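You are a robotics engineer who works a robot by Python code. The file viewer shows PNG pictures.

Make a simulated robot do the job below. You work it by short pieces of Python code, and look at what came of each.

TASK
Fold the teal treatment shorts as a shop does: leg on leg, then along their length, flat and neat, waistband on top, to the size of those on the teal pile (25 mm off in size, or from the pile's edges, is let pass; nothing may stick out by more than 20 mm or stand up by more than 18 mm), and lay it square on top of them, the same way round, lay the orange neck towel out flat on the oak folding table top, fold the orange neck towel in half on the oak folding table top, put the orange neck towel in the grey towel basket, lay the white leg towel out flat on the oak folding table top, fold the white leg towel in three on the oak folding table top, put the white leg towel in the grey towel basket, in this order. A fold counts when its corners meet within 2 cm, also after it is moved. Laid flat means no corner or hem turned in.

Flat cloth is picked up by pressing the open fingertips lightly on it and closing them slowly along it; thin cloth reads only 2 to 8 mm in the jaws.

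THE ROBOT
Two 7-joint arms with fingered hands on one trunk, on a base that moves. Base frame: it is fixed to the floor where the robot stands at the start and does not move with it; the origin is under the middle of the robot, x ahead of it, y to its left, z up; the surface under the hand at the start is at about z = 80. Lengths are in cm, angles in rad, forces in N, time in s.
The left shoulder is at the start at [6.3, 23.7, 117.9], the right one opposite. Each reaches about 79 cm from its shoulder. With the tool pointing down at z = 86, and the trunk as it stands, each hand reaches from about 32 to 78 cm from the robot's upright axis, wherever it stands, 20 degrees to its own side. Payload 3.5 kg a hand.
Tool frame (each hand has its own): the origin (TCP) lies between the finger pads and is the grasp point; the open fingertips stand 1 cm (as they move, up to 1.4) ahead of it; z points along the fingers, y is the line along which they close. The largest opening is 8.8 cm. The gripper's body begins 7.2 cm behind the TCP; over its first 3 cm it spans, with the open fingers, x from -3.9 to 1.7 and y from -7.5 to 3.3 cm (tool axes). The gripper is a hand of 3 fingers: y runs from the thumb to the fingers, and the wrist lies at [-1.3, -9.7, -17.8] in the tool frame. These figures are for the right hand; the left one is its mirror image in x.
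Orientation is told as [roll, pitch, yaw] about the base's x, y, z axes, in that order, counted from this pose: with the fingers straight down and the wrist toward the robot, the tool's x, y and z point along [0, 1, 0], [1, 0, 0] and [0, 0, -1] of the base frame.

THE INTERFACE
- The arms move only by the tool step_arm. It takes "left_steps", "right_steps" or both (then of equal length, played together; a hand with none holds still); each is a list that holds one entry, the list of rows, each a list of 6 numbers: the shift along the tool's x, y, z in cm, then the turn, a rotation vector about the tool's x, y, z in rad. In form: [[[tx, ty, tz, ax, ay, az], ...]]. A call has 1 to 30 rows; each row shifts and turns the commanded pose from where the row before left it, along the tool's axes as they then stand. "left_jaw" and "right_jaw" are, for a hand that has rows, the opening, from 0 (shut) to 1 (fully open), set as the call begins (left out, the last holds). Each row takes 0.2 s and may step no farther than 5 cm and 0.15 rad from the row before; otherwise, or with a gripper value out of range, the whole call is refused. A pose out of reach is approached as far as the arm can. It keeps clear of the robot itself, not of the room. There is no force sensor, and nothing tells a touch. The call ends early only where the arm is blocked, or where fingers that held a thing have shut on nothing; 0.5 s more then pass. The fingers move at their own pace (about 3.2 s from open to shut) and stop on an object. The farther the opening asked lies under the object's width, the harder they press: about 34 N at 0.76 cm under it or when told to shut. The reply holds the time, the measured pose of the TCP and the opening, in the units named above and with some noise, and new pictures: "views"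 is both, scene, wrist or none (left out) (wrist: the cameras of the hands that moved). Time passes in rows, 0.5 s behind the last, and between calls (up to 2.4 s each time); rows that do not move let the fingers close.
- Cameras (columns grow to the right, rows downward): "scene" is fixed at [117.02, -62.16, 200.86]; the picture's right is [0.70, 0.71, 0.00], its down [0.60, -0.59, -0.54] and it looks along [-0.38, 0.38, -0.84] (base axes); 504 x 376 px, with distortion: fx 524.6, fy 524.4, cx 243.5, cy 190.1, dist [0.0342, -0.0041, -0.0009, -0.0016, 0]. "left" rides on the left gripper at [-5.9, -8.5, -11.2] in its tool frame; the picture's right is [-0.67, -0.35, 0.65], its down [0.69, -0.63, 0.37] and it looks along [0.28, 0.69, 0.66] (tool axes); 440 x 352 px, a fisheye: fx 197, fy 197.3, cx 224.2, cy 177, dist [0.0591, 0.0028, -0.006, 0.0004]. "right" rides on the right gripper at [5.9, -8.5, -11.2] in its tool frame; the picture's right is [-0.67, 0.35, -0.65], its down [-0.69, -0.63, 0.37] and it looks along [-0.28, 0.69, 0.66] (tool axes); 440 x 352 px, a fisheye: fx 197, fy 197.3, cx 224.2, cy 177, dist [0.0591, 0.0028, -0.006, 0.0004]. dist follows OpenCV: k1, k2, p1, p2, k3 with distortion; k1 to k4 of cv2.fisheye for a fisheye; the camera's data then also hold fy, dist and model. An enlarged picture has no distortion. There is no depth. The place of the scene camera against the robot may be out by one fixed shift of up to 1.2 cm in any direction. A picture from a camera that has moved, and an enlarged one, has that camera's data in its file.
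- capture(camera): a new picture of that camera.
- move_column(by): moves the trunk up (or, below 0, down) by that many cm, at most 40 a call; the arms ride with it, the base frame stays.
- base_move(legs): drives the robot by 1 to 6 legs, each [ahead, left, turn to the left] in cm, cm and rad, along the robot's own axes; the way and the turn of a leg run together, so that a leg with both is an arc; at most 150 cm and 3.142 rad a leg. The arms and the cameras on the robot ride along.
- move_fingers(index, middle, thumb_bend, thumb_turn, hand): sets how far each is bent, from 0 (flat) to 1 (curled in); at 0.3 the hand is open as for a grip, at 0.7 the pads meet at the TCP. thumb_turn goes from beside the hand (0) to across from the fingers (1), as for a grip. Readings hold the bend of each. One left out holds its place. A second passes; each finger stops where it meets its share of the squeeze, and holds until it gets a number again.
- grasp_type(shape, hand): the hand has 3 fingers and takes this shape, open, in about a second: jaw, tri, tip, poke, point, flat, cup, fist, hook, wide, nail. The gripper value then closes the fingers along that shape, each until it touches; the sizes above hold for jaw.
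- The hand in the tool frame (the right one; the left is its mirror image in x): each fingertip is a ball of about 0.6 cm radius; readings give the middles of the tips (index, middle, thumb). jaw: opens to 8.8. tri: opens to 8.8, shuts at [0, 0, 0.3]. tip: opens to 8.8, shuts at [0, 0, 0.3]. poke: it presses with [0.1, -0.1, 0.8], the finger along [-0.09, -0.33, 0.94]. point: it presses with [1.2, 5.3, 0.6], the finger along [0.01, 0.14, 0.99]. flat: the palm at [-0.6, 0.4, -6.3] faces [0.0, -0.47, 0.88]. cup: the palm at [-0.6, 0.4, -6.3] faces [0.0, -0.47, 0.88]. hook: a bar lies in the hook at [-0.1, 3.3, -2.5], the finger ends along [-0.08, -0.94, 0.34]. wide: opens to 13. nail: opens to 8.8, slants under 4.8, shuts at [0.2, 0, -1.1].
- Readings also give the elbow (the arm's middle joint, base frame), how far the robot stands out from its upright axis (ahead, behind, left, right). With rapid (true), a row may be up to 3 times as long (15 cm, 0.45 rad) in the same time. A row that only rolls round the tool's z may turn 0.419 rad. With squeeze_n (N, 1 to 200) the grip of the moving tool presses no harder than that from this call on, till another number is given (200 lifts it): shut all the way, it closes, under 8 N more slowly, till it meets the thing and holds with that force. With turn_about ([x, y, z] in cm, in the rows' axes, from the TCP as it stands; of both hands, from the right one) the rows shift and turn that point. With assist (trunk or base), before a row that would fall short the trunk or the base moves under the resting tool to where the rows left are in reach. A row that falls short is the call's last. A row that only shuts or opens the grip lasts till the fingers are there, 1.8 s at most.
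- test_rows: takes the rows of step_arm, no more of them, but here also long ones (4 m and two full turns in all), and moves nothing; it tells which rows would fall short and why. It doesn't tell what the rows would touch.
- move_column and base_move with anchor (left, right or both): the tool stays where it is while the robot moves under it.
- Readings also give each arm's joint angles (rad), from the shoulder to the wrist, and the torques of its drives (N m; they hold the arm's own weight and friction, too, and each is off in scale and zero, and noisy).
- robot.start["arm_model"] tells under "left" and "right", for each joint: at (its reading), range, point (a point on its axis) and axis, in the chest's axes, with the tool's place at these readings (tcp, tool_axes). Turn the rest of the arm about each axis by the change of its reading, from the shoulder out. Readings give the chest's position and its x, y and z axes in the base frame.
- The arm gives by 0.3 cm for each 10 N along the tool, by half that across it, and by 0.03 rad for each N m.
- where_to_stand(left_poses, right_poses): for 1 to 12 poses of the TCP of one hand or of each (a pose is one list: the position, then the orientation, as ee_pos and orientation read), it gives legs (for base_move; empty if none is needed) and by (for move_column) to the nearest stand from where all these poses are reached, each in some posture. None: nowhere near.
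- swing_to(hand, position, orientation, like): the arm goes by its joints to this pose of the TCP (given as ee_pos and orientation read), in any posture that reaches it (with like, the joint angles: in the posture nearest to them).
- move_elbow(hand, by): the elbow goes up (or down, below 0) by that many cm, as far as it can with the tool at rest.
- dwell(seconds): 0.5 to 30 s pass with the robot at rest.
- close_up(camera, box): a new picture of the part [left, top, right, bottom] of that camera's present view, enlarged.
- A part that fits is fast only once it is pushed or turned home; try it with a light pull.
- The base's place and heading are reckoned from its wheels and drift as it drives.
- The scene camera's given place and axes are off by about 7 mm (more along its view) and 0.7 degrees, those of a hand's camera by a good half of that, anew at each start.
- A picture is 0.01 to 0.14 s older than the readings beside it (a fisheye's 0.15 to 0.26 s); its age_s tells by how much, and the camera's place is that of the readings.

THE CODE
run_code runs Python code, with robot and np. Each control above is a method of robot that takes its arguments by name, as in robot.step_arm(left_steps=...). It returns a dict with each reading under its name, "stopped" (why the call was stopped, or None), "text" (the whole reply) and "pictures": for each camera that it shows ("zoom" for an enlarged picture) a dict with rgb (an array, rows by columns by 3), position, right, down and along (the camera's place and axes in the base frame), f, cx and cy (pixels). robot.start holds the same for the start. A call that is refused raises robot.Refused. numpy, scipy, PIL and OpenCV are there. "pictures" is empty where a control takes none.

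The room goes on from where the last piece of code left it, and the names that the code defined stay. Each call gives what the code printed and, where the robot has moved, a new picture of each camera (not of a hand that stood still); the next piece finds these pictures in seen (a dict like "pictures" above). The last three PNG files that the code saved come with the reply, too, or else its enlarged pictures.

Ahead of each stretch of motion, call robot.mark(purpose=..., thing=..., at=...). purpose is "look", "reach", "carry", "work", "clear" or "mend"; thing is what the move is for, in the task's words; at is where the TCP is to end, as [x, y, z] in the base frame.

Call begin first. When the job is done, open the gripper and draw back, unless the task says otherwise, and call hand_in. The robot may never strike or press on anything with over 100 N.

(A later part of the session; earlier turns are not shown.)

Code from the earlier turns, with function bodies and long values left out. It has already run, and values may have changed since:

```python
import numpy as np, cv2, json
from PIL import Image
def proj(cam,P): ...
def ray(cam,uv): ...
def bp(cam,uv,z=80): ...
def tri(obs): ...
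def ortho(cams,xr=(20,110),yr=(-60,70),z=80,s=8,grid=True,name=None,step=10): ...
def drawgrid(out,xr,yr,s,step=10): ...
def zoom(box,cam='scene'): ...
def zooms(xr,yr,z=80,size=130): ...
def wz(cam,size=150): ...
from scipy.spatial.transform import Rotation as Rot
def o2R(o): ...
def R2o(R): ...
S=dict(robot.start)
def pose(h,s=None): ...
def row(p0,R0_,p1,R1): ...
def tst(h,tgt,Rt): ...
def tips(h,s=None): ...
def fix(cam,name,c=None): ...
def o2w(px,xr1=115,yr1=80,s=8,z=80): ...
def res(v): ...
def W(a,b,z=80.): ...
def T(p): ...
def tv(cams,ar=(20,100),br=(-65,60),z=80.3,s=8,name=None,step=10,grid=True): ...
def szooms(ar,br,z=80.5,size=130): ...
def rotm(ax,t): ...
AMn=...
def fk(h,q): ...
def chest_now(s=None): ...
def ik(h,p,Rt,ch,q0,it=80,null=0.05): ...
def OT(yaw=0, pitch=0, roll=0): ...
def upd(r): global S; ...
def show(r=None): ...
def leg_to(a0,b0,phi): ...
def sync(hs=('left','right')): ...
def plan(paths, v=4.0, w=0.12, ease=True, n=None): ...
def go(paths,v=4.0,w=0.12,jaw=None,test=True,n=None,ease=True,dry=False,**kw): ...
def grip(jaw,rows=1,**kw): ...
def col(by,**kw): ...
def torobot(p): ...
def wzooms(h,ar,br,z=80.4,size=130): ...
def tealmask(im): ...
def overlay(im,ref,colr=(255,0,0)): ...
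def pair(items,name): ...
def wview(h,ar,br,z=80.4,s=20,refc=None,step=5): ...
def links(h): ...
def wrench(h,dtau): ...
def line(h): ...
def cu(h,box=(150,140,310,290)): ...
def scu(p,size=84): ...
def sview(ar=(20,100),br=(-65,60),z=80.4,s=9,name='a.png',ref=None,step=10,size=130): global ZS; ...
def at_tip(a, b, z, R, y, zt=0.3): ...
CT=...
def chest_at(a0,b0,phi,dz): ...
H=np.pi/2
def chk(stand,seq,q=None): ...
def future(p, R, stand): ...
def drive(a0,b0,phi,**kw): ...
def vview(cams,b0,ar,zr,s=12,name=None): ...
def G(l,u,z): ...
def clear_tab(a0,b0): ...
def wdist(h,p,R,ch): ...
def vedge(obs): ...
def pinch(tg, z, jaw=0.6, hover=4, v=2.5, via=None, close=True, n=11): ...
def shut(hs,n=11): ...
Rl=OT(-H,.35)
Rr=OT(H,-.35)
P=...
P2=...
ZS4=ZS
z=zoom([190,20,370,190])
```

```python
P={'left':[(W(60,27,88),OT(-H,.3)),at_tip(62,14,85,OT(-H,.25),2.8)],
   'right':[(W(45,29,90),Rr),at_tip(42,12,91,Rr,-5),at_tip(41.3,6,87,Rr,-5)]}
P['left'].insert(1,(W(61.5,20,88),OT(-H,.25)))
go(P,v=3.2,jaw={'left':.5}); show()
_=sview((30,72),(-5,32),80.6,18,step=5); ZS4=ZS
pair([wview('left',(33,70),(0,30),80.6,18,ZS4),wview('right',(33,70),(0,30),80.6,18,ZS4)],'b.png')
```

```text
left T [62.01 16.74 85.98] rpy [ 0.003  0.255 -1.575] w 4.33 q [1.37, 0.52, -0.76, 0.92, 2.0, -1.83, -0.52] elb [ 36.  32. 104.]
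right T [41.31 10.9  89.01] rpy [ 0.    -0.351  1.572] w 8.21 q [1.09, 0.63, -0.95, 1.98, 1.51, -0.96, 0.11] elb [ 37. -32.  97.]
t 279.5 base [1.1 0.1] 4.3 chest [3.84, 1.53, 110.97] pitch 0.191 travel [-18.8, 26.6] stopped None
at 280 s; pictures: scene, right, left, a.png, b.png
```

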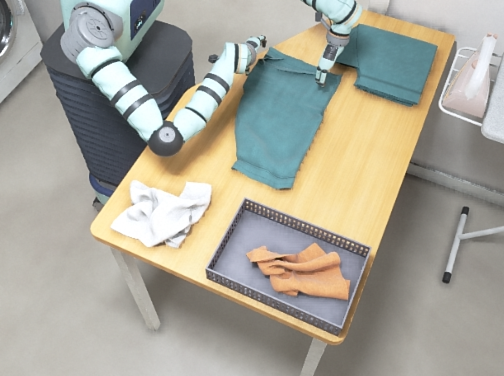

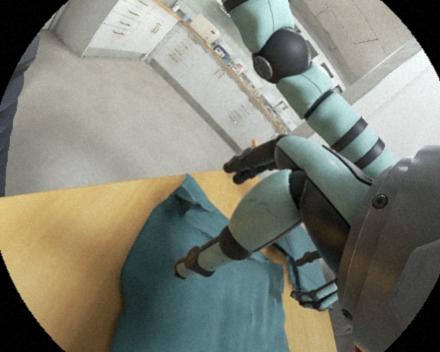

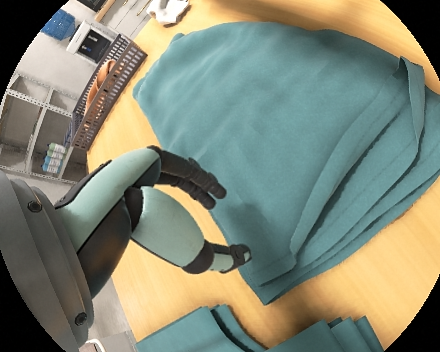

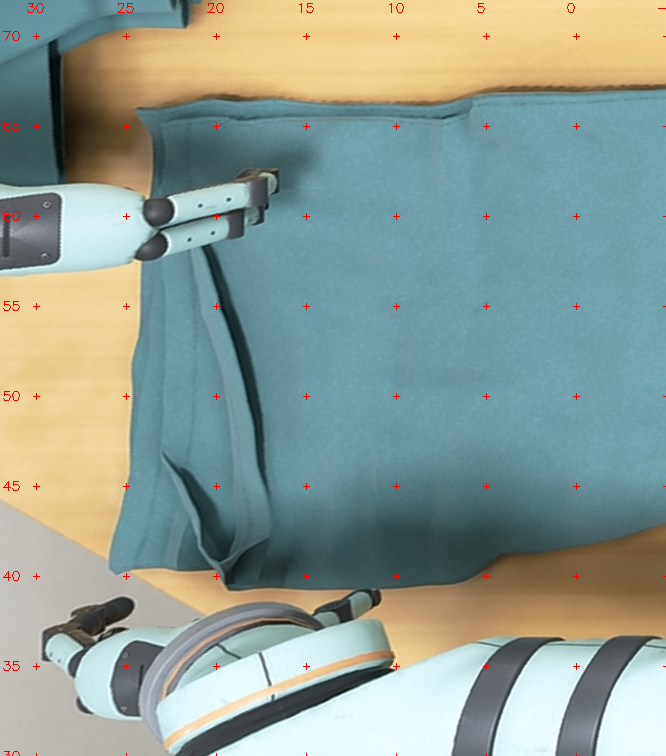

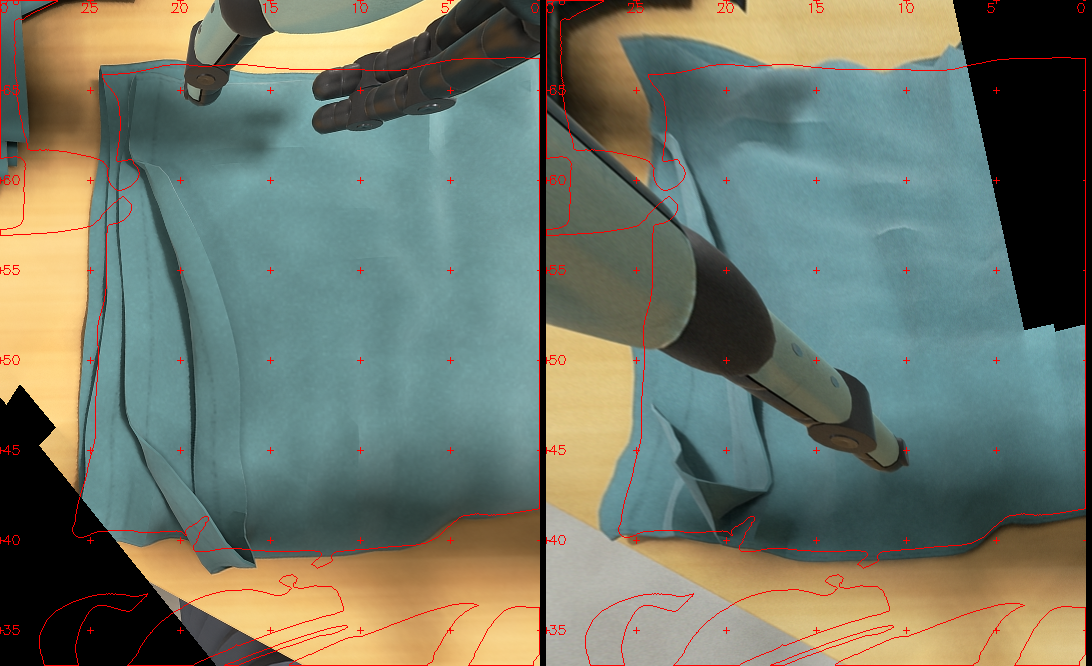

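```python
Rl=OT(-H,.3)
P={'right':[(W(46,-3,92),OT(H,-.2)),(W(51,-17,89),OT(H)),(W(52.8,-21,85),OT(H)),(W(52.8,-21,82),OT(H))],
   'left':[(W(61,18,88),OT(-H,.3)),at_tip(50,14,87,Rl,4.3),at_tip(41.9,13.5,84.5,Rl,4.3),at_tip(41.9,13.5,82,Rl,4.3)]}
go(P,v=3.5,jaw={'right':.1,'left':.85})
go({'right':[(W(52.8,-21,80.85),OT(H))],'left':[at_tip(41.9,13.8,81.2,Rl,4.3)]},v=.7); print(line('right')); print(line('left'))
go({'left':[at_tip(41.9,17,81.0,Rl,4.3),at_tip(41.8,19.5,80.85,Rl,4.3),at_tip(41.9,24,80.85,Rl,4.3)]},v=1); print(line('right')); print(line('left'))
_=sview((25,77),(-32,35),80.6,14,step=5); ZS4=ZS
Image.fromarray(cv2.resize(zoom([255,40,345,95])['rgb'],None,fx=2,fy=2,interpolation=cv2.INTER_CUBIC)).save('c.png')
```

```text
r z 81.26 dz 0.41 a 52.87 b -20.68 tq [7.91, 8.78, 3.37, 0.3, -0.4, -0.23, -0.02] tipz [80.95 80.93 80.98]
l z 82.73 dz -0.03 a 41.88 b 17.94 tq [10.92, 4.38, 5.12, 1.97, 0.01, 0.0, 0.15] tipz [81.18 81.2  83.75]
r z 81.29 dz 0.44 a 52.88 b -20.70 tq [7.94, 8.06, 3.15, 0.24, -0.37, -0.26, -0.01] tipz [80.98 80.96 81.09]
l z 82.51 dz 0.10 a 41.89 b 28.20 tq [8.31, 8.22, 4.72, 1.24, -0.4, -0.58, 0.07] tipz [80.95 81.01 83.52]
at 290 s; pictures: scene, right, left, a.png, c.png
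```

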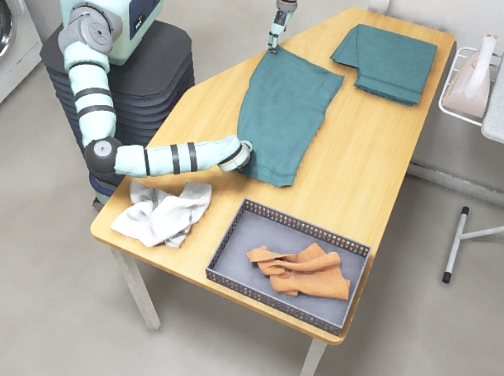

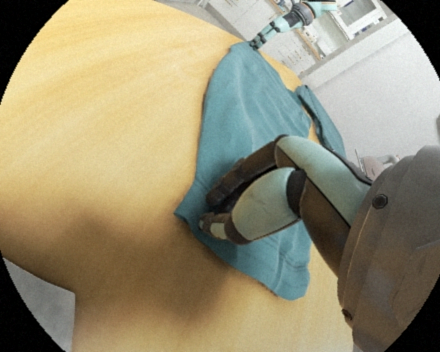

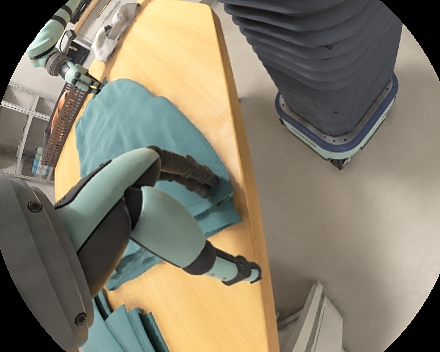

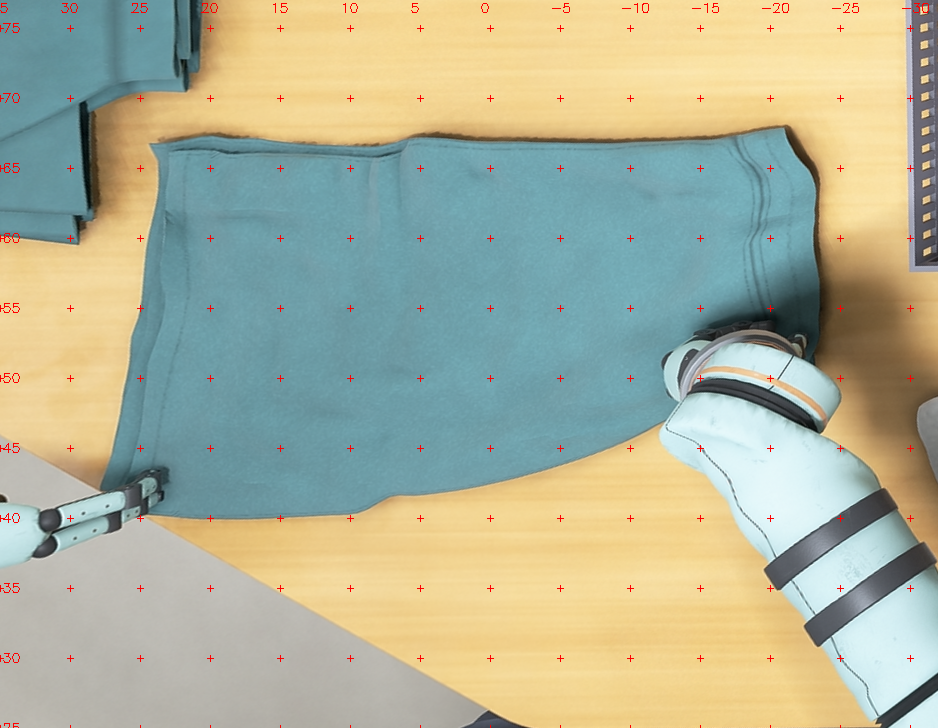

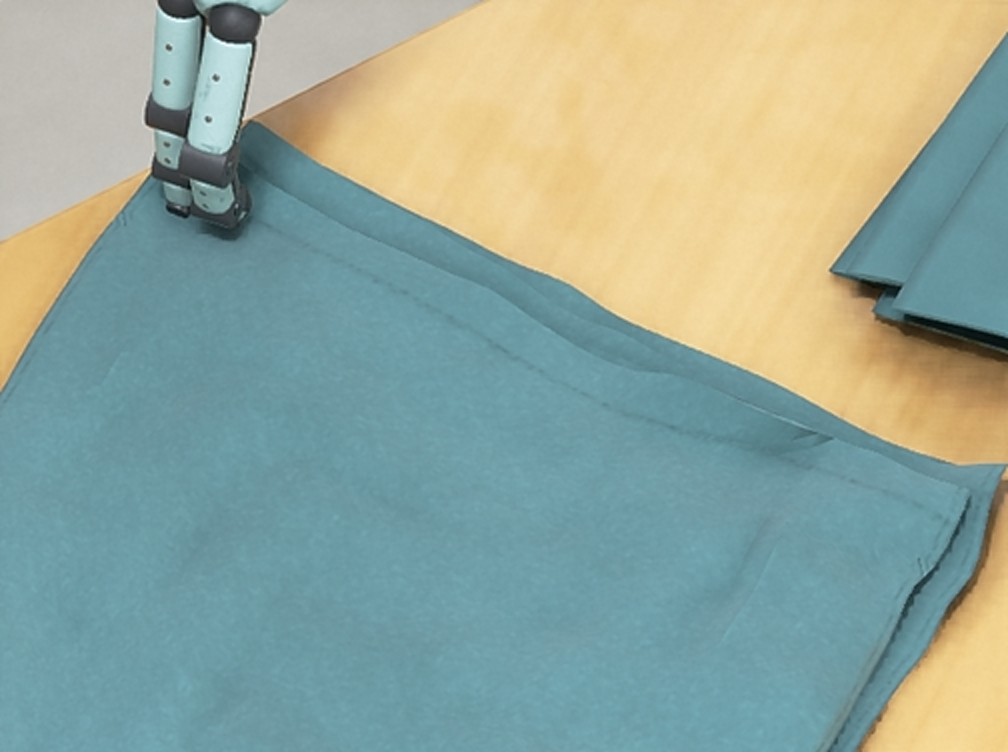

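```python
st=(1,1,15)
fl=future(W(43.5,7,95),OT(-H),st); fr=future(W(63.5,3,95),OT(H),st); print(T(fl[0]),T(fr[0]))
go({'left':[(W(42,27,88),OT(-H,.2)),fl],'right':[(W(53,-20,88),OT(H)),fr]},v=3.5,jaw={'left':.15,'right':.15})
drive(*st); col(-4); show()
_=sview((25,77),(-32,35),80.6,14,step=5); ZS4=ZS
pair([wview('left',(33,74),(-27,30),80.6,11,ZS4),wview('right',(33,74),(-27,30),80.6,11,ZS4)],'b.png')
```

```text
[43.98810036 -1.95926424 95.        ] [62.89277071 -9.61520564 95.        ]
left T [43.25  7.03 91.13] rpy [-0.002  0.    -1.573] w 1.22 q [1.55, 0.67, -1.0, 1.84, 2.13, -1.41, -0.0] elb [ 31.  42. 103.]
right T [63.3   2.98 91.26] rpy [-0.003  0.     1.569] w 1.25 q [1.37, 0.9, -0.72, 1.4, 2.14, -1.58, -0.14] elb [ 46. -28. 102.]
t 296.1 base [0.9 0.9] 15.1 chest [4.57, 3.81, 106.43] pitch 0.252 travel [-14.8, 30.6] stopped None
at 296 s; pictures: scene, right, left, a.png, b.png
```

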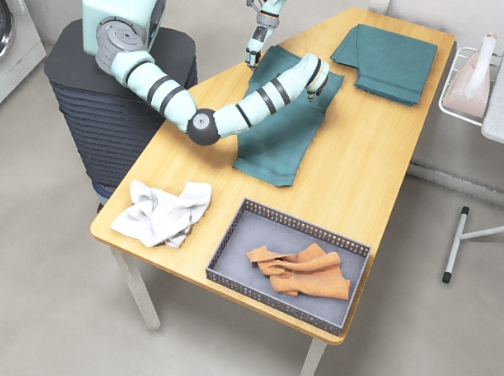

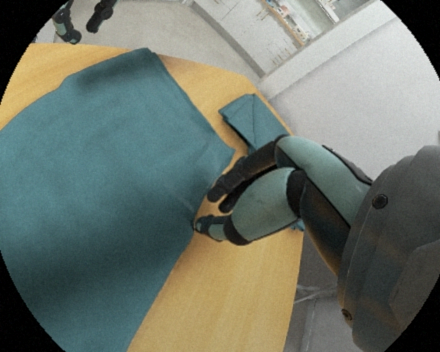

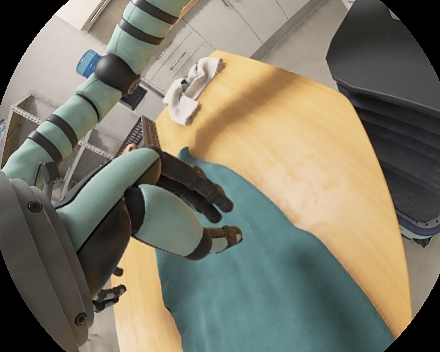

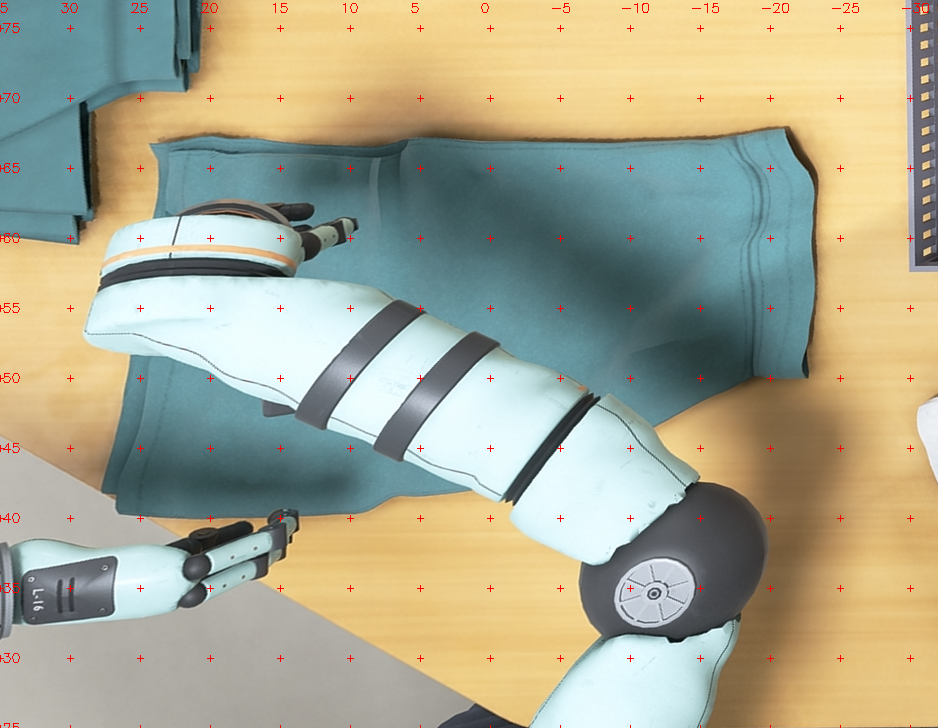

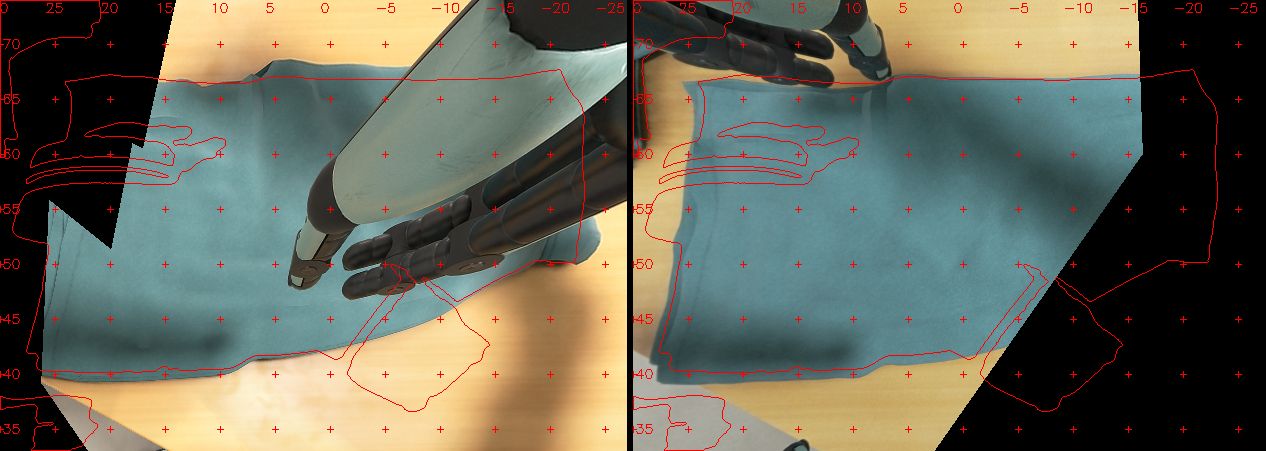

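```python
sync()
go({'left':[(W(43.8,6,85),OT(-H)),(W(43.8,6,82.2),OT(-H))],'right':[(W(63.3,3,85),OT(H)),(W(63.3,3,82.2),OT(H))]},v=2.5)
go({'left':[(W(43.8,6,80.8),OT(-H))],'right':[(W(63.3,3,80.85),OT(H))]},v=.6); print(line('left')); print(line('right'))
for d in(1.8,3.6):
    go({'left':[(W(43.8-d*.3,6,80.8),OT(-H))],'right':[(W(63.3+d*.7,3,80.85),OT(H))]},v=.5); print(line('left')); print(line('right'))
_=sview((25,77),(-32,35),80.6,14,step=5); ZS4=ZS
pair([zoom([130,120,350,330],'left')['rgb'],zoom([130,120,310,330],'right')['rgb']],'b.png')
```

```text
l z 81.25 dz 0.45 a 43.92 b 5.94 tq [8.52, 2.21, 0.34, 0.28, -0.38, -1.11, 0.06] tipz [80.98 81.02 80.98]
r z 81.28 dz 0.43 a 63.38 b 3.07 tq [8.19, 4.36, 1.08, 0.1, -0.34, -0.63, -0.08] tipz [80.95 81.04 81.07]
l z 81.26 dz 0.46 a 43.54 b 5.98 tq [7.18, 1.88, -0.91, 1.88, 0.23, -1.16, 0.22] tipz [80.95 80.96 80.95]
r z 81.08 dz 0.23 a 64.52 b 3.21 tq [10.22, 6.76, 2.64, -0.24, -0.82, -0.39, -0.14] tipz [80.99 80.98 81.11]
l z 81.25 dz 0.45 a 43.09 b 5.91 tq [6.01, 1.63, -1.22, 3.06, 0.94, -1.3, 0.34] tipz [80.9  80.95 81.05]
r z 81.18 dz 0.33 a 65.63 b 3.18 tq [10.91, 8.75, 3.07, -1.28, -1.36, -0.16, -0.29] tipz [81.   81.   81.08]
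at 301 s; pictures: scene, right, left, a.png, b.png
```

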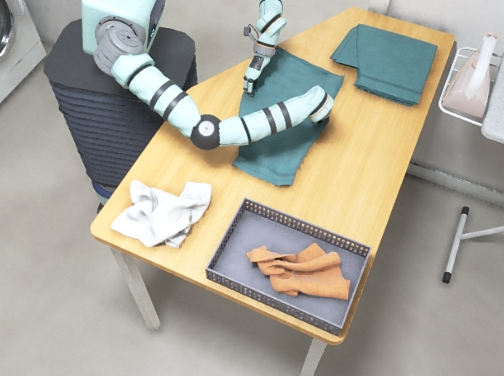

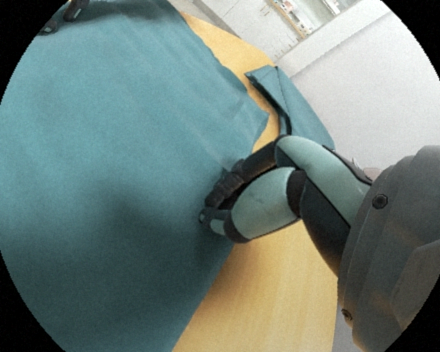

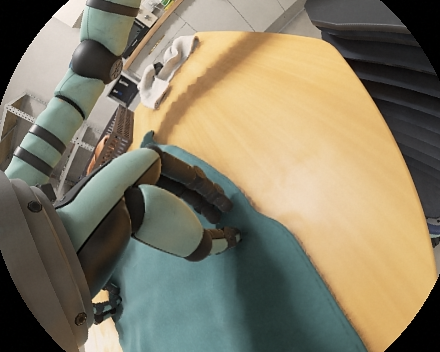

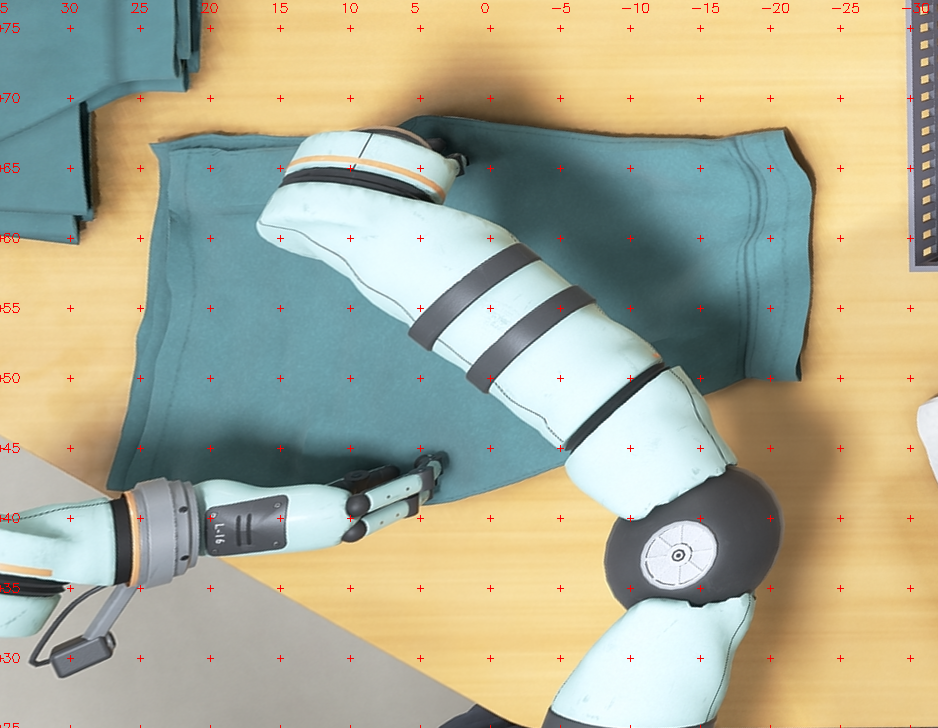

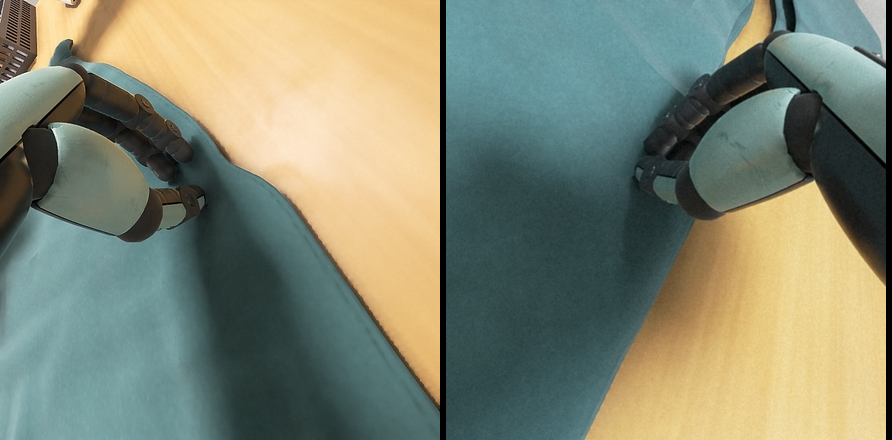

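```python
go({'left':[(W(43,7,84.5),OT(-H)),(W(43.6,19,85),OT(-H)),(W(43.8,21.5,82.2),OT(-H))],'right':[(W(65.6,4,84.5),OT(H)),(W(63.8,17,85),OT(H)),(W(63.5,19.5,82.2),OT(H))]},v=3)
go({'left':[(W(43.8,21.5,80.8),OT(-H))],'right':[(W(63.5,19.5,80.85),OT(H))]},v=.6); print(line('left')); print(line('right'))
go({'left':[(W(40.6,21.9,80.8),OT(-H))],'right':[(W(63.8,19.5,80.85),OT(H))]},v=.5); print(line('left')); print(line('right'))
go({'left':[(W(41,21,85),OT(-H)),(W(42,9,92),OT(-H))],'right':[(W(64,19,85),OT(H)),(W(65,3,92),OT(H))]},v=3); show()
_=sview((25,77),(-32,35),80.6,14,step=5); ZS4=ZS
pair([wview('left',(33,74),(-27,30),80.6,11,ZS4),wview('right',(33,74),(-27,30),80.6,11,ZS4)],'b.png')
pair([zoom([150,120,240,190],'left')['rgb'],zoom([260,190,400,352],'left')['rgb'],zoom([90,20,260,170],'right')['rgb']],'c.png')
```

```text
l z 81.25 dz 0.45 a 43.93 b 21.39 tq [6.26, 3.39, -0.28, 0.23, -0.9, -1.02, 0.01] tipz [81.02 80.91 81.  ]
r z 81.30 dz 0.45 a 63.49 b 19.56 tq [8.28, 1.32, -0.04, -0.13, -0.29, -0.9, -0.07] tipz [80.98 80.98 80.96]
l z 81.24 dz 0.44 a 41.00 b 21.75 tq [3.95, 5.24, -2.05, 1.98, 0.2, -2.44, 0.28] tipz [80.98 80.96 81.  ]
r z 81.25 dz 0.40 a 63.65 b 19.59 tq [9.22, 6.3, 0.71, -1.88, -1.38, -0.4, -0.32] tipz [80.94 80.92 81.07]
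left T [42.16  9.   91.77] rpy [-0.    -0.003 -1.571] w 1.37 q [1.55, 0.75, -1.0, 1.91, 2.16, -1.39, -0.01] elb [ 30.  44. 104.]
right T [65.11  3.06 91.76] rpy [-0.     0.002  1.569] w 1.44 q [1.4, 0.86, -0.7, 1.3, 2.15, -1.64, -0.18] elb [ 46. -26. 102.]
t 310.2 base [0.9 0.9] 15.1 chest [4.65, 3.88, 106.47] pitch 0.252 travel [-14.8, 30.6] stopped None
at 310 s; pictures: scene, right, left, a.png, b.png, c.png
```

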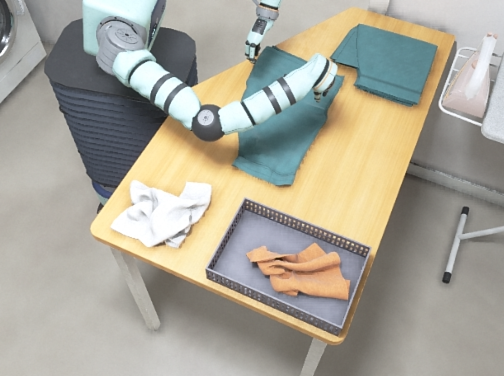

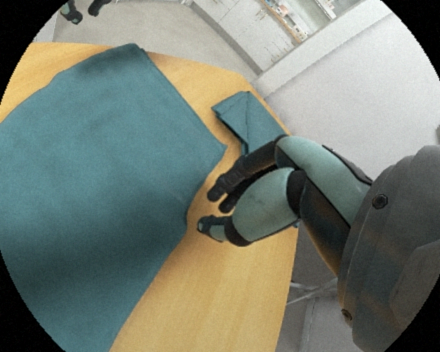

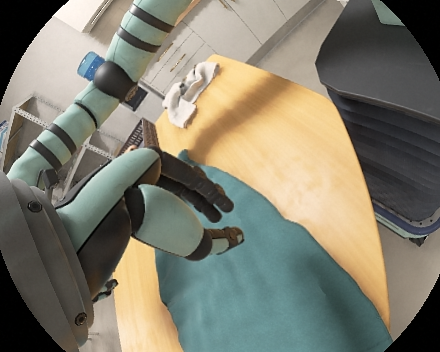

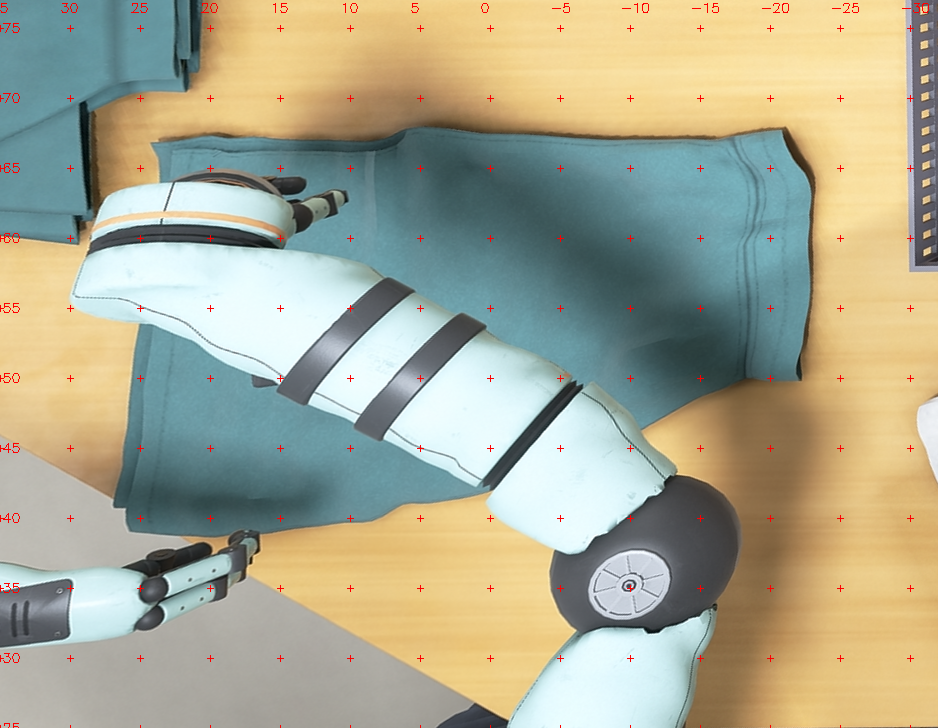

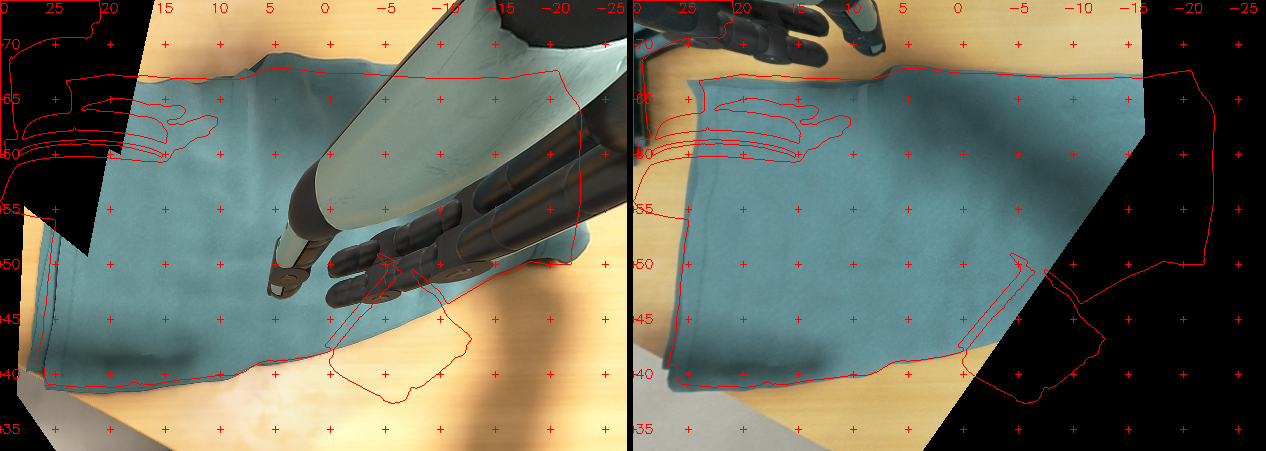

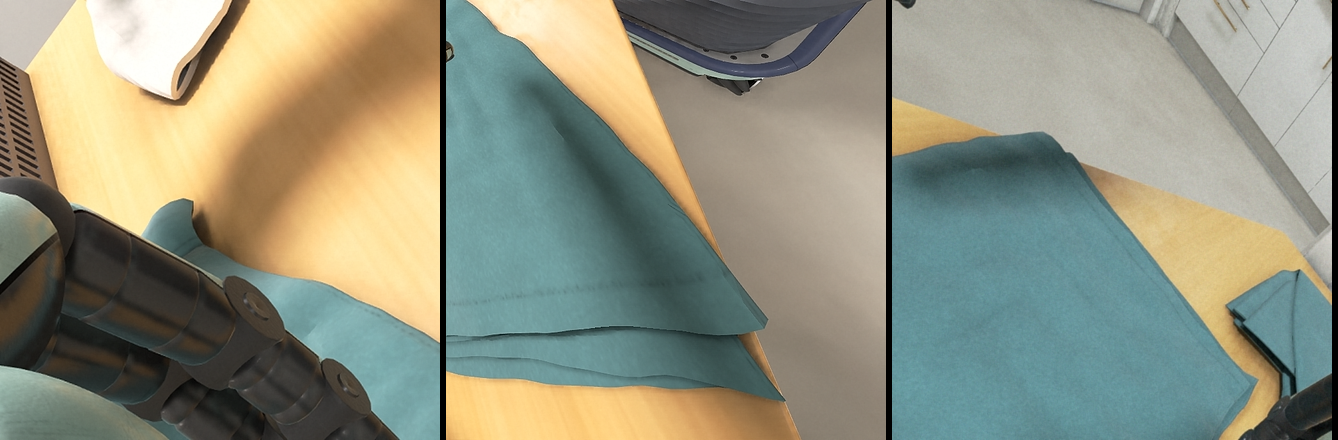

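```python
sync(); show()
```

```text
left T [42.16  9.   91.77] rpy [-0.    -0.003 -1.571] w 1.37 q [1.55, 0.75, -1.0, 1.91, 2.16, -1.39, -0.01] elb [ 30.  44. 104.]
right T [65.11  3.06 91.76] rpy [-0.     0.002  1.569] w 1.44 q [1.4, 0.86, -0.7, 1.3, 2.15, -1.64, -0.18] elb [ 46. -26. 102.]
t 310.2 base [0.9 0.9] 15.1 chest [4.65, 3.88, 106.47] pitch 0.252 travel [-14.8, 30.6] stopped None
at 310 s; pictures: none, as the robot has not moved
```

```python
r=robot.capture(camera='scene')
from PIL import Image
Image.fromarray(r['pictures']['scene']['rgb']).resize((1008,752)).save('s.png')
sview((20,100),(-65,60),name='a.png')
```

```text
at 310 s; pictures: s.png, a.png
```

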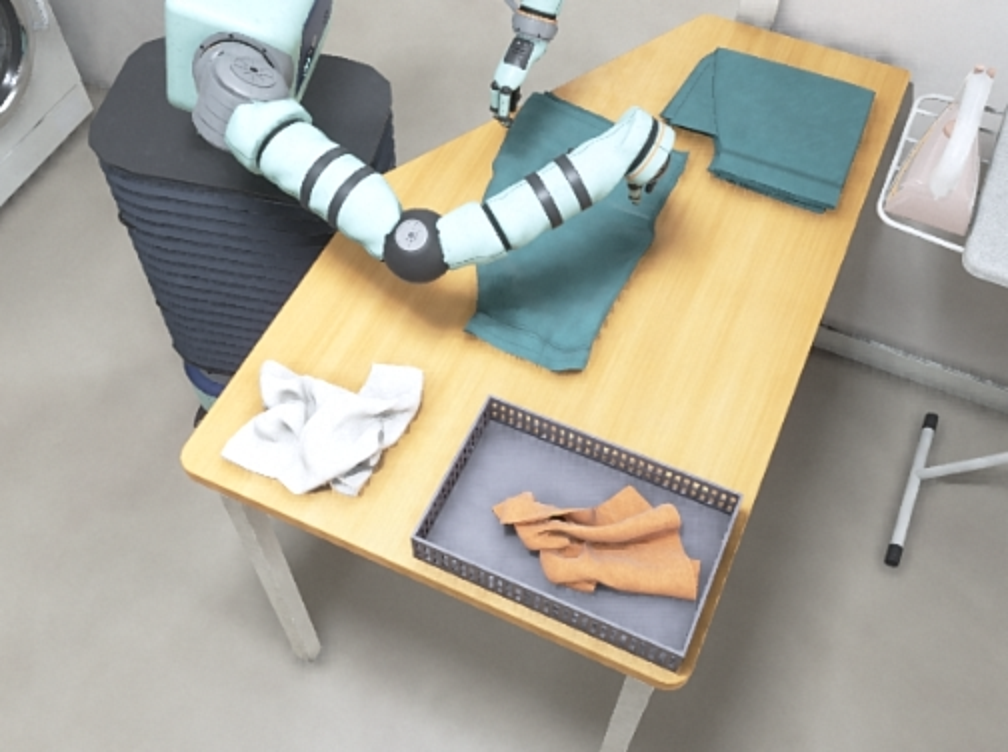

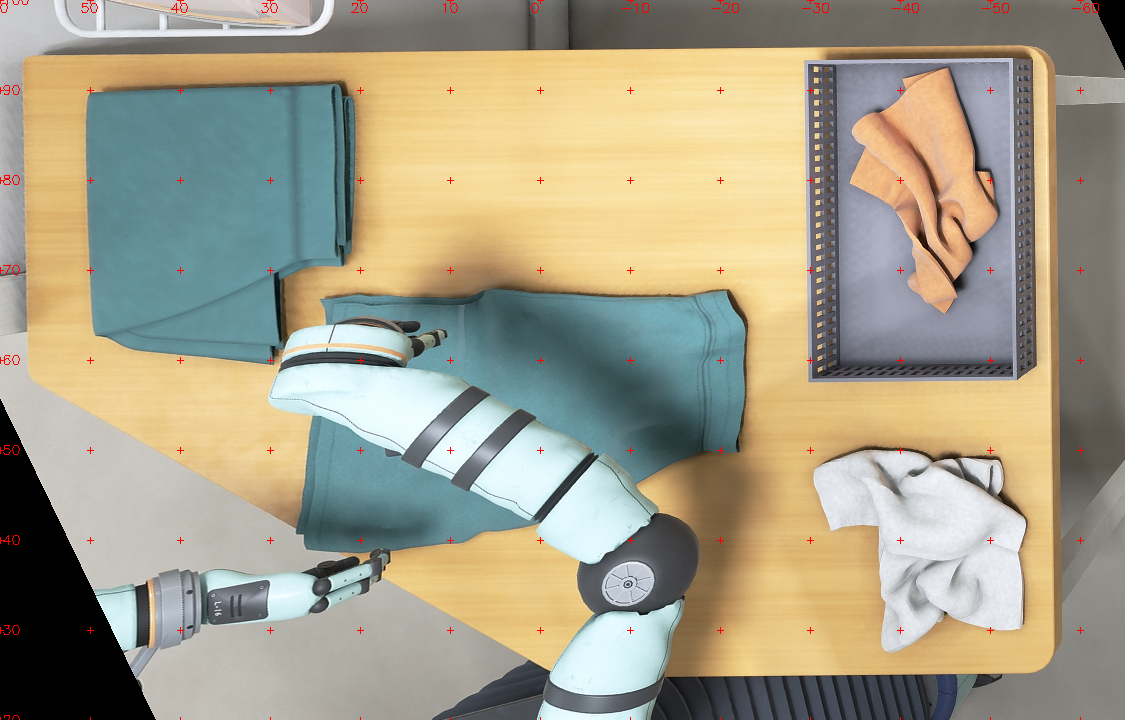

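```python
i1=wview('left',(34,72),(-26,32),s=14); i2=wview('right',(34,72),(-26,32),s=14)
pair([i1,i2],'a.png')
print(CT)
def keyposes(pl=(-.4,.25),pr=(0,0.)):
    return {'right':[(W(86.8,16,110),OT(H,pr[0])),(W(86.8,19,106),OT(H,pr[0])),(W(86.8,43.5,85),OT(H,pr[1])),(W(86.8,49,85),OT(H,pr[1]))],
            'left':[(W(67.3,16,110),OT(-H,pl[0])),(W(67.3,19,106),OT(-H,pl[0])),(W(67.3,43.5,85),OT(-H,pl[1])),(W(67.3,49,85),OT(-H,pl[1]))]}
res=[]
for b0 in range(20,50,2):
    a0=0
    while clear_tab(a0+.25,b0)>=25: a0+=.25
    for phi in range(-10,35,5):
        for dz in (-6,-10,-14,-18):
            ch=chest_at(a0,b0,phi,dz); K=keyposes()
            d={h:[wdist(h,p,R,ch) for p,R in K[h]] for h in K}
            res.append((max(max(d['left']),max(d['right'])),a0,b0,phi,dz,np.round(d['left']),np.round(d['right'])))
res.sort(key=lambda x:x[0])
for r_ in res[:25]: print(r_)
```

```text
[[-2.4900e+01  1.4000e+01  8.8600e+01  5.4000e-01]
 [-2.1000e+01  1.0500e+01  9.3350e+01  4.5700e-01]
 [-1.3000e+01  6.0000e+00  1.0318e+02  2.9900e-01]
 [-4.0000e+00  1.9000e+00  1.1310e+02  1.6400e-01]
 [ 0.0000e+00  6.0000e-01  1.1729e+02  1.1550e-01]
 [ 3.0000e+00 -4.0000e-01  1.2038e+02  8.5000e-02]
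 [ 2.0500e+01 -3.0000e+00  1.3750e+02  0.0000e+00]]
(np.float64(58.08049910232362), 23.25, 46, 10, -6, array([58., 55., 47., 45.]), array([58., 56., 54., 55.]))
(np.float64(58.200054314271505), 23.25, 46, 10, -10, array([58., 55., 46., 43.]), array([58., 56., 52., 53.]))
(np.float64(58.62624607188053), 22.0, 44, 10, -6, array([58., 55., 48., 46.]), array([59., 57., 56., 57.]))
(np.float64(58.65854518339893), 22.0, 44, 10, -10, array([58., 55., 46., 44.]), array([59., 57., 53., 55.]))
(np.float64(58.74969867167041), 24.25, 48, 10, -6, array([59., 56., 48., 45.]), array([58., 56., 53., 54.]))
(np.float64(58.76898236135877), 23.25, 46, 10, -14, array([59., 55., 44., 42.]), array([59., 56., 50., 51.]))
(np.float64(58.827596366307205), 19.75, 40, 15, -6, array([59., 56., 50., 49.]), array([58., 57., 57., 58.]))
(np.float64(58.836237177426995), 18.75, 38, 15, -10, array([59., 56., 49., 47.]), array([59., 57., 56., 58.]))
(np.float64(58.85732997476171), 19.75, 40, 15, -10, array([59., 56., 48., 47.]), array([58., 56., 55., 56.]))
(np.float64(58.90884050401067), 24.25, 48, 10, -10, array([59., 56., 46., 43.]), array([58., 56., 51., 52.]))
(np.float64(59.004427167125634), 21.0, 42, 15, -6, array([59., 57., 50., 48.]), array([58., 56., 55., 57.]))
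(np.float64(59.04262945372593), 21.0, 42, 10, -10, array([57., 54., 46., 44.]), array([59., 57., 55., 56.]))
(np.float64(59.0513873466456), 21.0, 42, 10, -6, array([57., 55., 48., 46.]), array([59., 57., 57., 59.]))
(np.float64(59.086940926809355), 21.0, 42, 15, -10, array([59., 56., 48., 46.]), array([58., 56., 53., 54.]))
(np.float64(59.127534068834144), 22.0, 44, 10, -14, array([58., 55., 44., 42.]), array([59., 57., 51., 53.]))
(np.float64(59.2358801903107), 24.25, 48, 5, -10, array([57., 54., 44., 41.]), array([59., 57., 53., 54.]))
(np.float64(59.247398207123695), 24.25, 48, 5, -6, array([57., 54., 46., 43.]), array([59., 57., 55., 56.]))
(np.float64(59.29637329378496), 18.75, 38, 15, -14, array([59., 56., 47., 46.]), array([59., 57., 54., 56.]))
(np.float64(59.32828381749444), 19.75, 40, 15, -14, array([59., 56., 47., 45.]), array([59., 57., 53., 54.]))
(np.float64(59.462919089228855), 22.0, 44, 15, -6, array([59., 57., 50., 48.]), array([57., 55., 54., 55.]))
(np.float64(59.46617122801699), 21.0, 42, 10, -14, array([58., 54., 44., 42.]), array([59., 57., 53., 55.]))
(np.float64(59.513405123979844), 24.25, 48, 10, -14, array([60., 56., 45., 42.]), array([58., 56., 49., 50.]))
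(np.float64(59.514993180229695), 23.25, 46, 5, -10, array([56., 53., 44., 41.]), array([60., 57., 54., 55.]))
(np.float64(59.53714960361485), 17.75, 36, 15, -10, array([58., 56., 49., 48.]), array([59., 58., 58., 60.]))
(np.float64(59.56203944004083), 23.25, 46, 5, -6, array([56., 54., 45., 43.]), array([60., 58., 56., 58.]))
at 310 s; pictures: a.png
```

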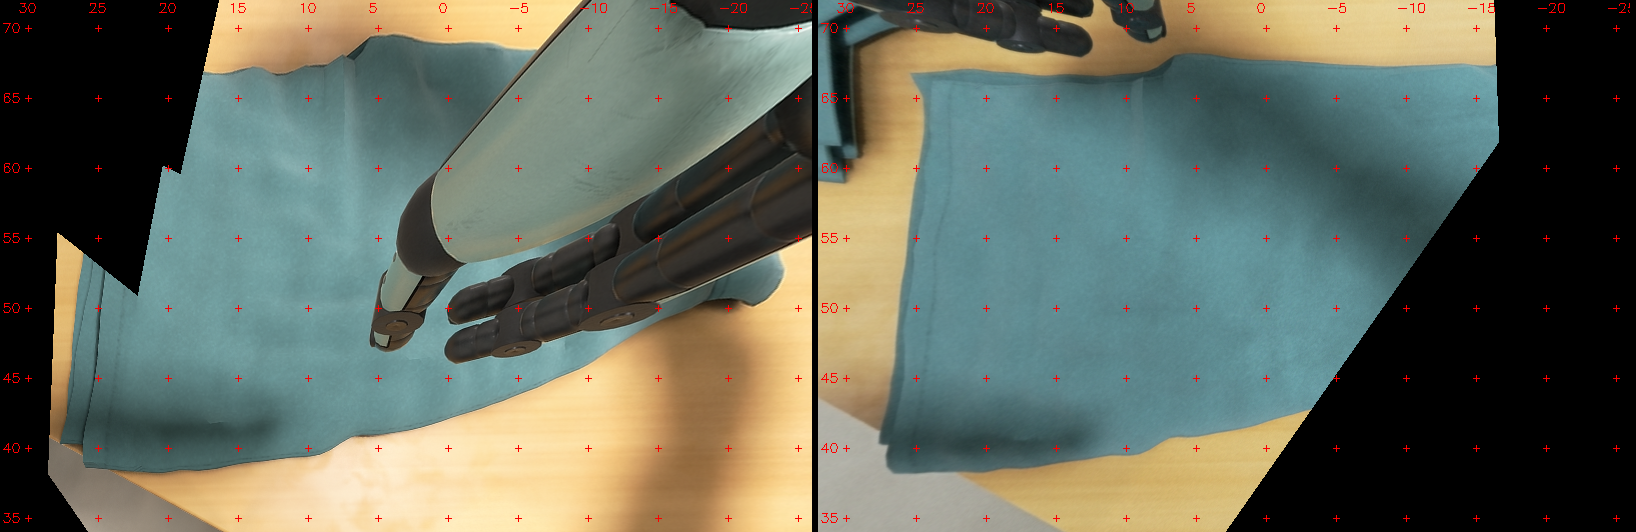

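```python
def segd(P,Q,c):
    P,Q,c=[np.array(x,float)[:2] for x in(P,Q,c)]; t=np.clip((c-P)@(Q-P)/((Q-P)@(Q-P)),0,1); return np.linalg.norm(P+t*(Q-P)-c)
def RB(R,ang): # turn about the table's b axis; ang>0 leans the fingers toward +a
    return Rot.from_rotvec(-ang*(W(0,1,0)-W(0,0,0))).as_matrix()@R
print(T(RB(OT(H),.3)[:,2]).round(2))
def chk2(stand,seq):
    ch=chest_at(*stand); print('stand',stand,'clear %.1f'%clear_tab(*stand[:2]))
    for h,L in seq.items():
        qq=np.array(S[h+'_joint angles'])
        for p,R in L:
            qq,e,er,Pj=ik(h,p,R,ch,qq); rg=AMn[h]['rng']; E=T(Pj[3]); Wr=T(Pj[5])
            print(' ',h[0],T(p).round(),'wd %.0f err %.1f %.2f'%(wdist(h,p,R,ch),e,er),'q',qq.round(2),'m %.2f'%np.minimum(qq-rg[:,0],rg[:,1]-qq).min(),'elb',E.round(),'wr',Wr.round(),'frame %.1f'%segd(E,Wr,(62.4,61.5)))
K={'right':[(W(86.8,17,110),RB(OT(H),.25)),(W(86.8,19,106),RB(OT(H),.25)),(W(86.8,32,94),RB(OT(H),.1)),(W(86.8,43.5,85),OT(H,0)),(W(86.8,48,85),OT(H,0.2))],
   'left':[(W(67.3,17,110),RB(OT(-H,-.3),.2)),(W(67.3,19,106),RB(OT(-H,-.3),.2)),(W(67.3,32,94),RB(OT(-H,0),.1)),(W(67.3,43.5,85),OT(-H,.1)),(W(67.3,48,85),OT(-H,.35))]}
for st in[(18.75,38,15,-12),(21,42,15,-10),(17.75,36,20,-14)]: chk2(st,K)
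```

```text
[ 0.3  -0.   -0.96]
stand (18.75, 38, 15, -12) clear 25.1
  r [ 87.  17. 110.] wd 55 err 0.0 0.00 q [ 1.66  1.28 -0.53  1.02  2.58 -2.18 -0.33] m 0.28 elb [ 61.   3. 111.] wr [ 84.   7. 128.] frame 57.4
  r [ 87.  19. 106.] wd 53 err 0.0 0.00 q [ 1.5   1.26 -0.45  1.17  2.49 -2.05 -0.35] m 0.38 elb [ 61.   2. 108.] wr [ 84.   9. 124.] frame 56.2
  r [87. 32. 94.] wd 52 err 0.0 0.00 q [ 1.39  0.96 -0.5   1.24  2.21 -1.83 -0.27] m 0.65 elb [ 64.   8. 101.] wr [ 86.  22. 112.] frame 45.9
  r [87. 44. 85.] wd 55 err 0.0 0.00 q [ 1.41  0.6  -0.52  0.98  1.95 -1.72 -0.32] m 0.91 elb [65. 18. 96.] wr [ 88.  34. 103.] frame 37.4
  r [87. 48. 85.] wd 58 err 0.0 0.00 q [ 1.6   0.41 -0.59  0.68  1.82 -1.8  -0.29] m 0.65 elb [ 65.  26. 100.] wr [ 88.  42. 104.] frame 30.8
  l [ 67.  17. 110.] wd 57 err 0.0 0.00 q [ 2.15 -0.08 -0.68  0.86  2.   -1.34 -0.18] m 0.33 elb [ 52.  53. 111.] wr [ 66.  32. 124.] frame 13.6
  l [ 67.  19. 106.] wd 55 err 0.0 0.00 q [ 1.99 -0.01 -0.73  1.06  1.92 -1.31 -0.14] m 0.39 elb [ 53.  56. 108.] wr [ 66.  34. 120.] frame 10.7
  l [67. 32. 94.] wd 50 err 0.0 0.00 q [ 1.75  0.24 -0.89  1.4   1.98 -1.55  0.04] m 0.64 elb [ 54.  66. 102.] wr [ 67.  42. 112.] frame 5.5
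  l [67. 44. 85.] wd 47 err 0.0 0.00 q [ 1.52  0.46 -0.93  1.52  2.05 -1.64 -0.06] m 0.82 elb [51. 73. 97.] wr [ 69.  51. 104.] frame 1.3
  l [67. 48. 85.] wd 47 err 0.0 0.00 q [ 1.65  0.52 -1.08  1.52  2.12 -1.77  0.03] m 0.74 elb [ 52.  74. 101.] wr [ 69.  51. 105.] frame 1.1
stand (21, 42, 15, -10) clear 25.1
  r [ 87.  17. 110.] wd 53 err 0.0 0.00 q [ 1.47  1.37 -0.46  1.11  2.63 -2.15 -0.39] m 0.23 elb [ 60.   3. 111.] wr [ 84.   7. 128.] frame 57.1
  r [ 87.  19. 106.] wd 51 err 0.0 0.00 q [ 1.31  1.34 -0.36  1.24  2.53 -2.02 -0.41] m 0.34 elb [ 60.   3. 108.] wr [ 84.   9. 124.] frame 56.0
  r [87. 32. 94.] wd 50 err 0.0 0.00 q [ 1.22  1.04 -0.44  1.35  2.23 -1.8  -0.31] m 0.63 elb [ 64.   8. 101.] wr [ 86.  22. 112.] frame 45.9
  r [87. 44. 85.] wd 53 err 0.0 0.00 q [ 1.25  0.69 -0.52  1.14  1.98 -1.69 -0.32] m 0.89 elb [65. 17. 97.] wr [ 88.  34. 103.] frame 37.5
  r [87. 48. 85.] wd 55 err 0.0 0.00 q [ 1.43  0.55 -0.65  0.96  1.88 -1.78 -0.21] m 0.93 elb [66. 24. 99.] wr [ 88.  42. 104.] frame 31.4
  l [ 67.  17. 110.] wd 58 err 0.0 0.00 q [ 2.15 -0.16 -0.74  0.8   1.98 -1.23 -0.21] m 0.24 elb [ 52.  54. 113.] wr [ 66.  32. 124.] frame 12.5
  l [ 67.  19. 106.] wd 55 err 0.0 0.00 q [ 2.   -0.09 -0.82  1.01  1.9  -1.18 -0.16] m 0.31 elb [ 54.  58. 110.] wr [ 66.  34. 120.] frame 9.4
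  l [67. 32. 94.] wd 50 err 0.0 0.00 q [ 1.75  0.17 -1.    1.37  1.92 -1.41  0.04] m 0.57 elb [ 55.  67. 105.] wr [ 67.  42. 112.] frame 4.1
  l [67. 44. 85.] wd 47 err 0.0 0.00 q [ 1.51  0.39 -1.03  1.52  1.97 -1.51 -0.05] m 0.79 elb [53. 75. 99.] wr [ 69.  51. 104.] frame 0.3
  l [67. 48. 85.] wd 47 err 0.0 0.00 q [ 1.63  0.43 -1.15  1.52  2.04 -1.68  0.07] m 0.82 elb [ 54.  76. 103.] wr [ 69.  51. 105.] frame 0.0
stand (17.75, 36, 20, -14) clear 25.0
  r [ 87.  17. 110.] wd 55 err 0.0 0.00 q [ 1.71  1.41 -0.56  1.05  2.65 -2.21 -0.26] m 0.21 elb [ 62.   2. 109.] wr [ 84.   7. 128.] frame 57.7
  r [ 87.  19. 106.] wd 52 err 0.0 0.00 q [ 1.53  1.41 -0.46  1.2   2.56 -2.06 -0.3 ] m 0.30 elb [ 62.   1. 107.] wr [ 84.   9. 124.] frame 56.3
  r [87. 32. 94.] wd 51 err 0.0 0.00 q [ 1.4   1.11 -0.49  1.31  2.27 -1.82 -0.2 ] m 0.59 elb [ 65.   7. 100.] wr [ 86.  22. 112.] frame 45.9
  r [87. 44. 85.] wd 54 err 0.0 0.00 q [ 1.41  0.76 -0.53  1.11  2.01 -1.72 -0.22] m 0.85 elb [67. 16. 95.] wr [ 88.  34. 103.] frame 37.7
  r [87. 48. 85.] wd 57 err 0.0 0.00 q [ 1.61  0.57 -0.64  0.85  1.91 -1.84 -0.15] m 0.82 elb [67. 24. 98.] wr [ 88.  42. 104.] frame 31.6
  l [ 67.  17. 110.] wd 59 err 0.0 0.00 q [ 2.3  -0.17 -0.56  0.64  2.06 -1.43 -0.3 ] m 0.23 elb [ 48.  50. 111.] wr [ 66.  32. 124.] frame 17.8
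  l [ 67.  19. 106.] wd 57 err 0.0 0.00 q [ 2.11 -0.1  -0.63  0.91  1.98 -1.39 -0.22] m 0.30 elb [ 50.  54. 107.] wr [ 66.  34. 120.] frame 14.0
  l [67. 32. 94.] wd 52 err 0.0 0.00 q [ 1.84  0.15 -0.83  1.28  2.04 -1.64 -0.01] m 0.55 elb [ 52.  64. 101.] wr [ 67.  42. 112.] frame 7.6
  l [67. 44. 85.] wd 49 err 0.0 0.00 q [ 1.62  0.37 -0.88  1.42  2.11 -1.74 -0.09] m 0.75 elb [50. 71. 96.] wr [ 69.  51. 104.] frame 2.5
  l [67. 48. 85.] wd 49 err 0.0 0.00 q [ 1.74  0.44 -1.04  1.41  2.18 -1.85 -0.02] m 0.68 elb [ 50.  72. 100.] wr [ 69.  51. 105.] frame 2.2
at 310 s; pictures: none, as the robot has not moved
```

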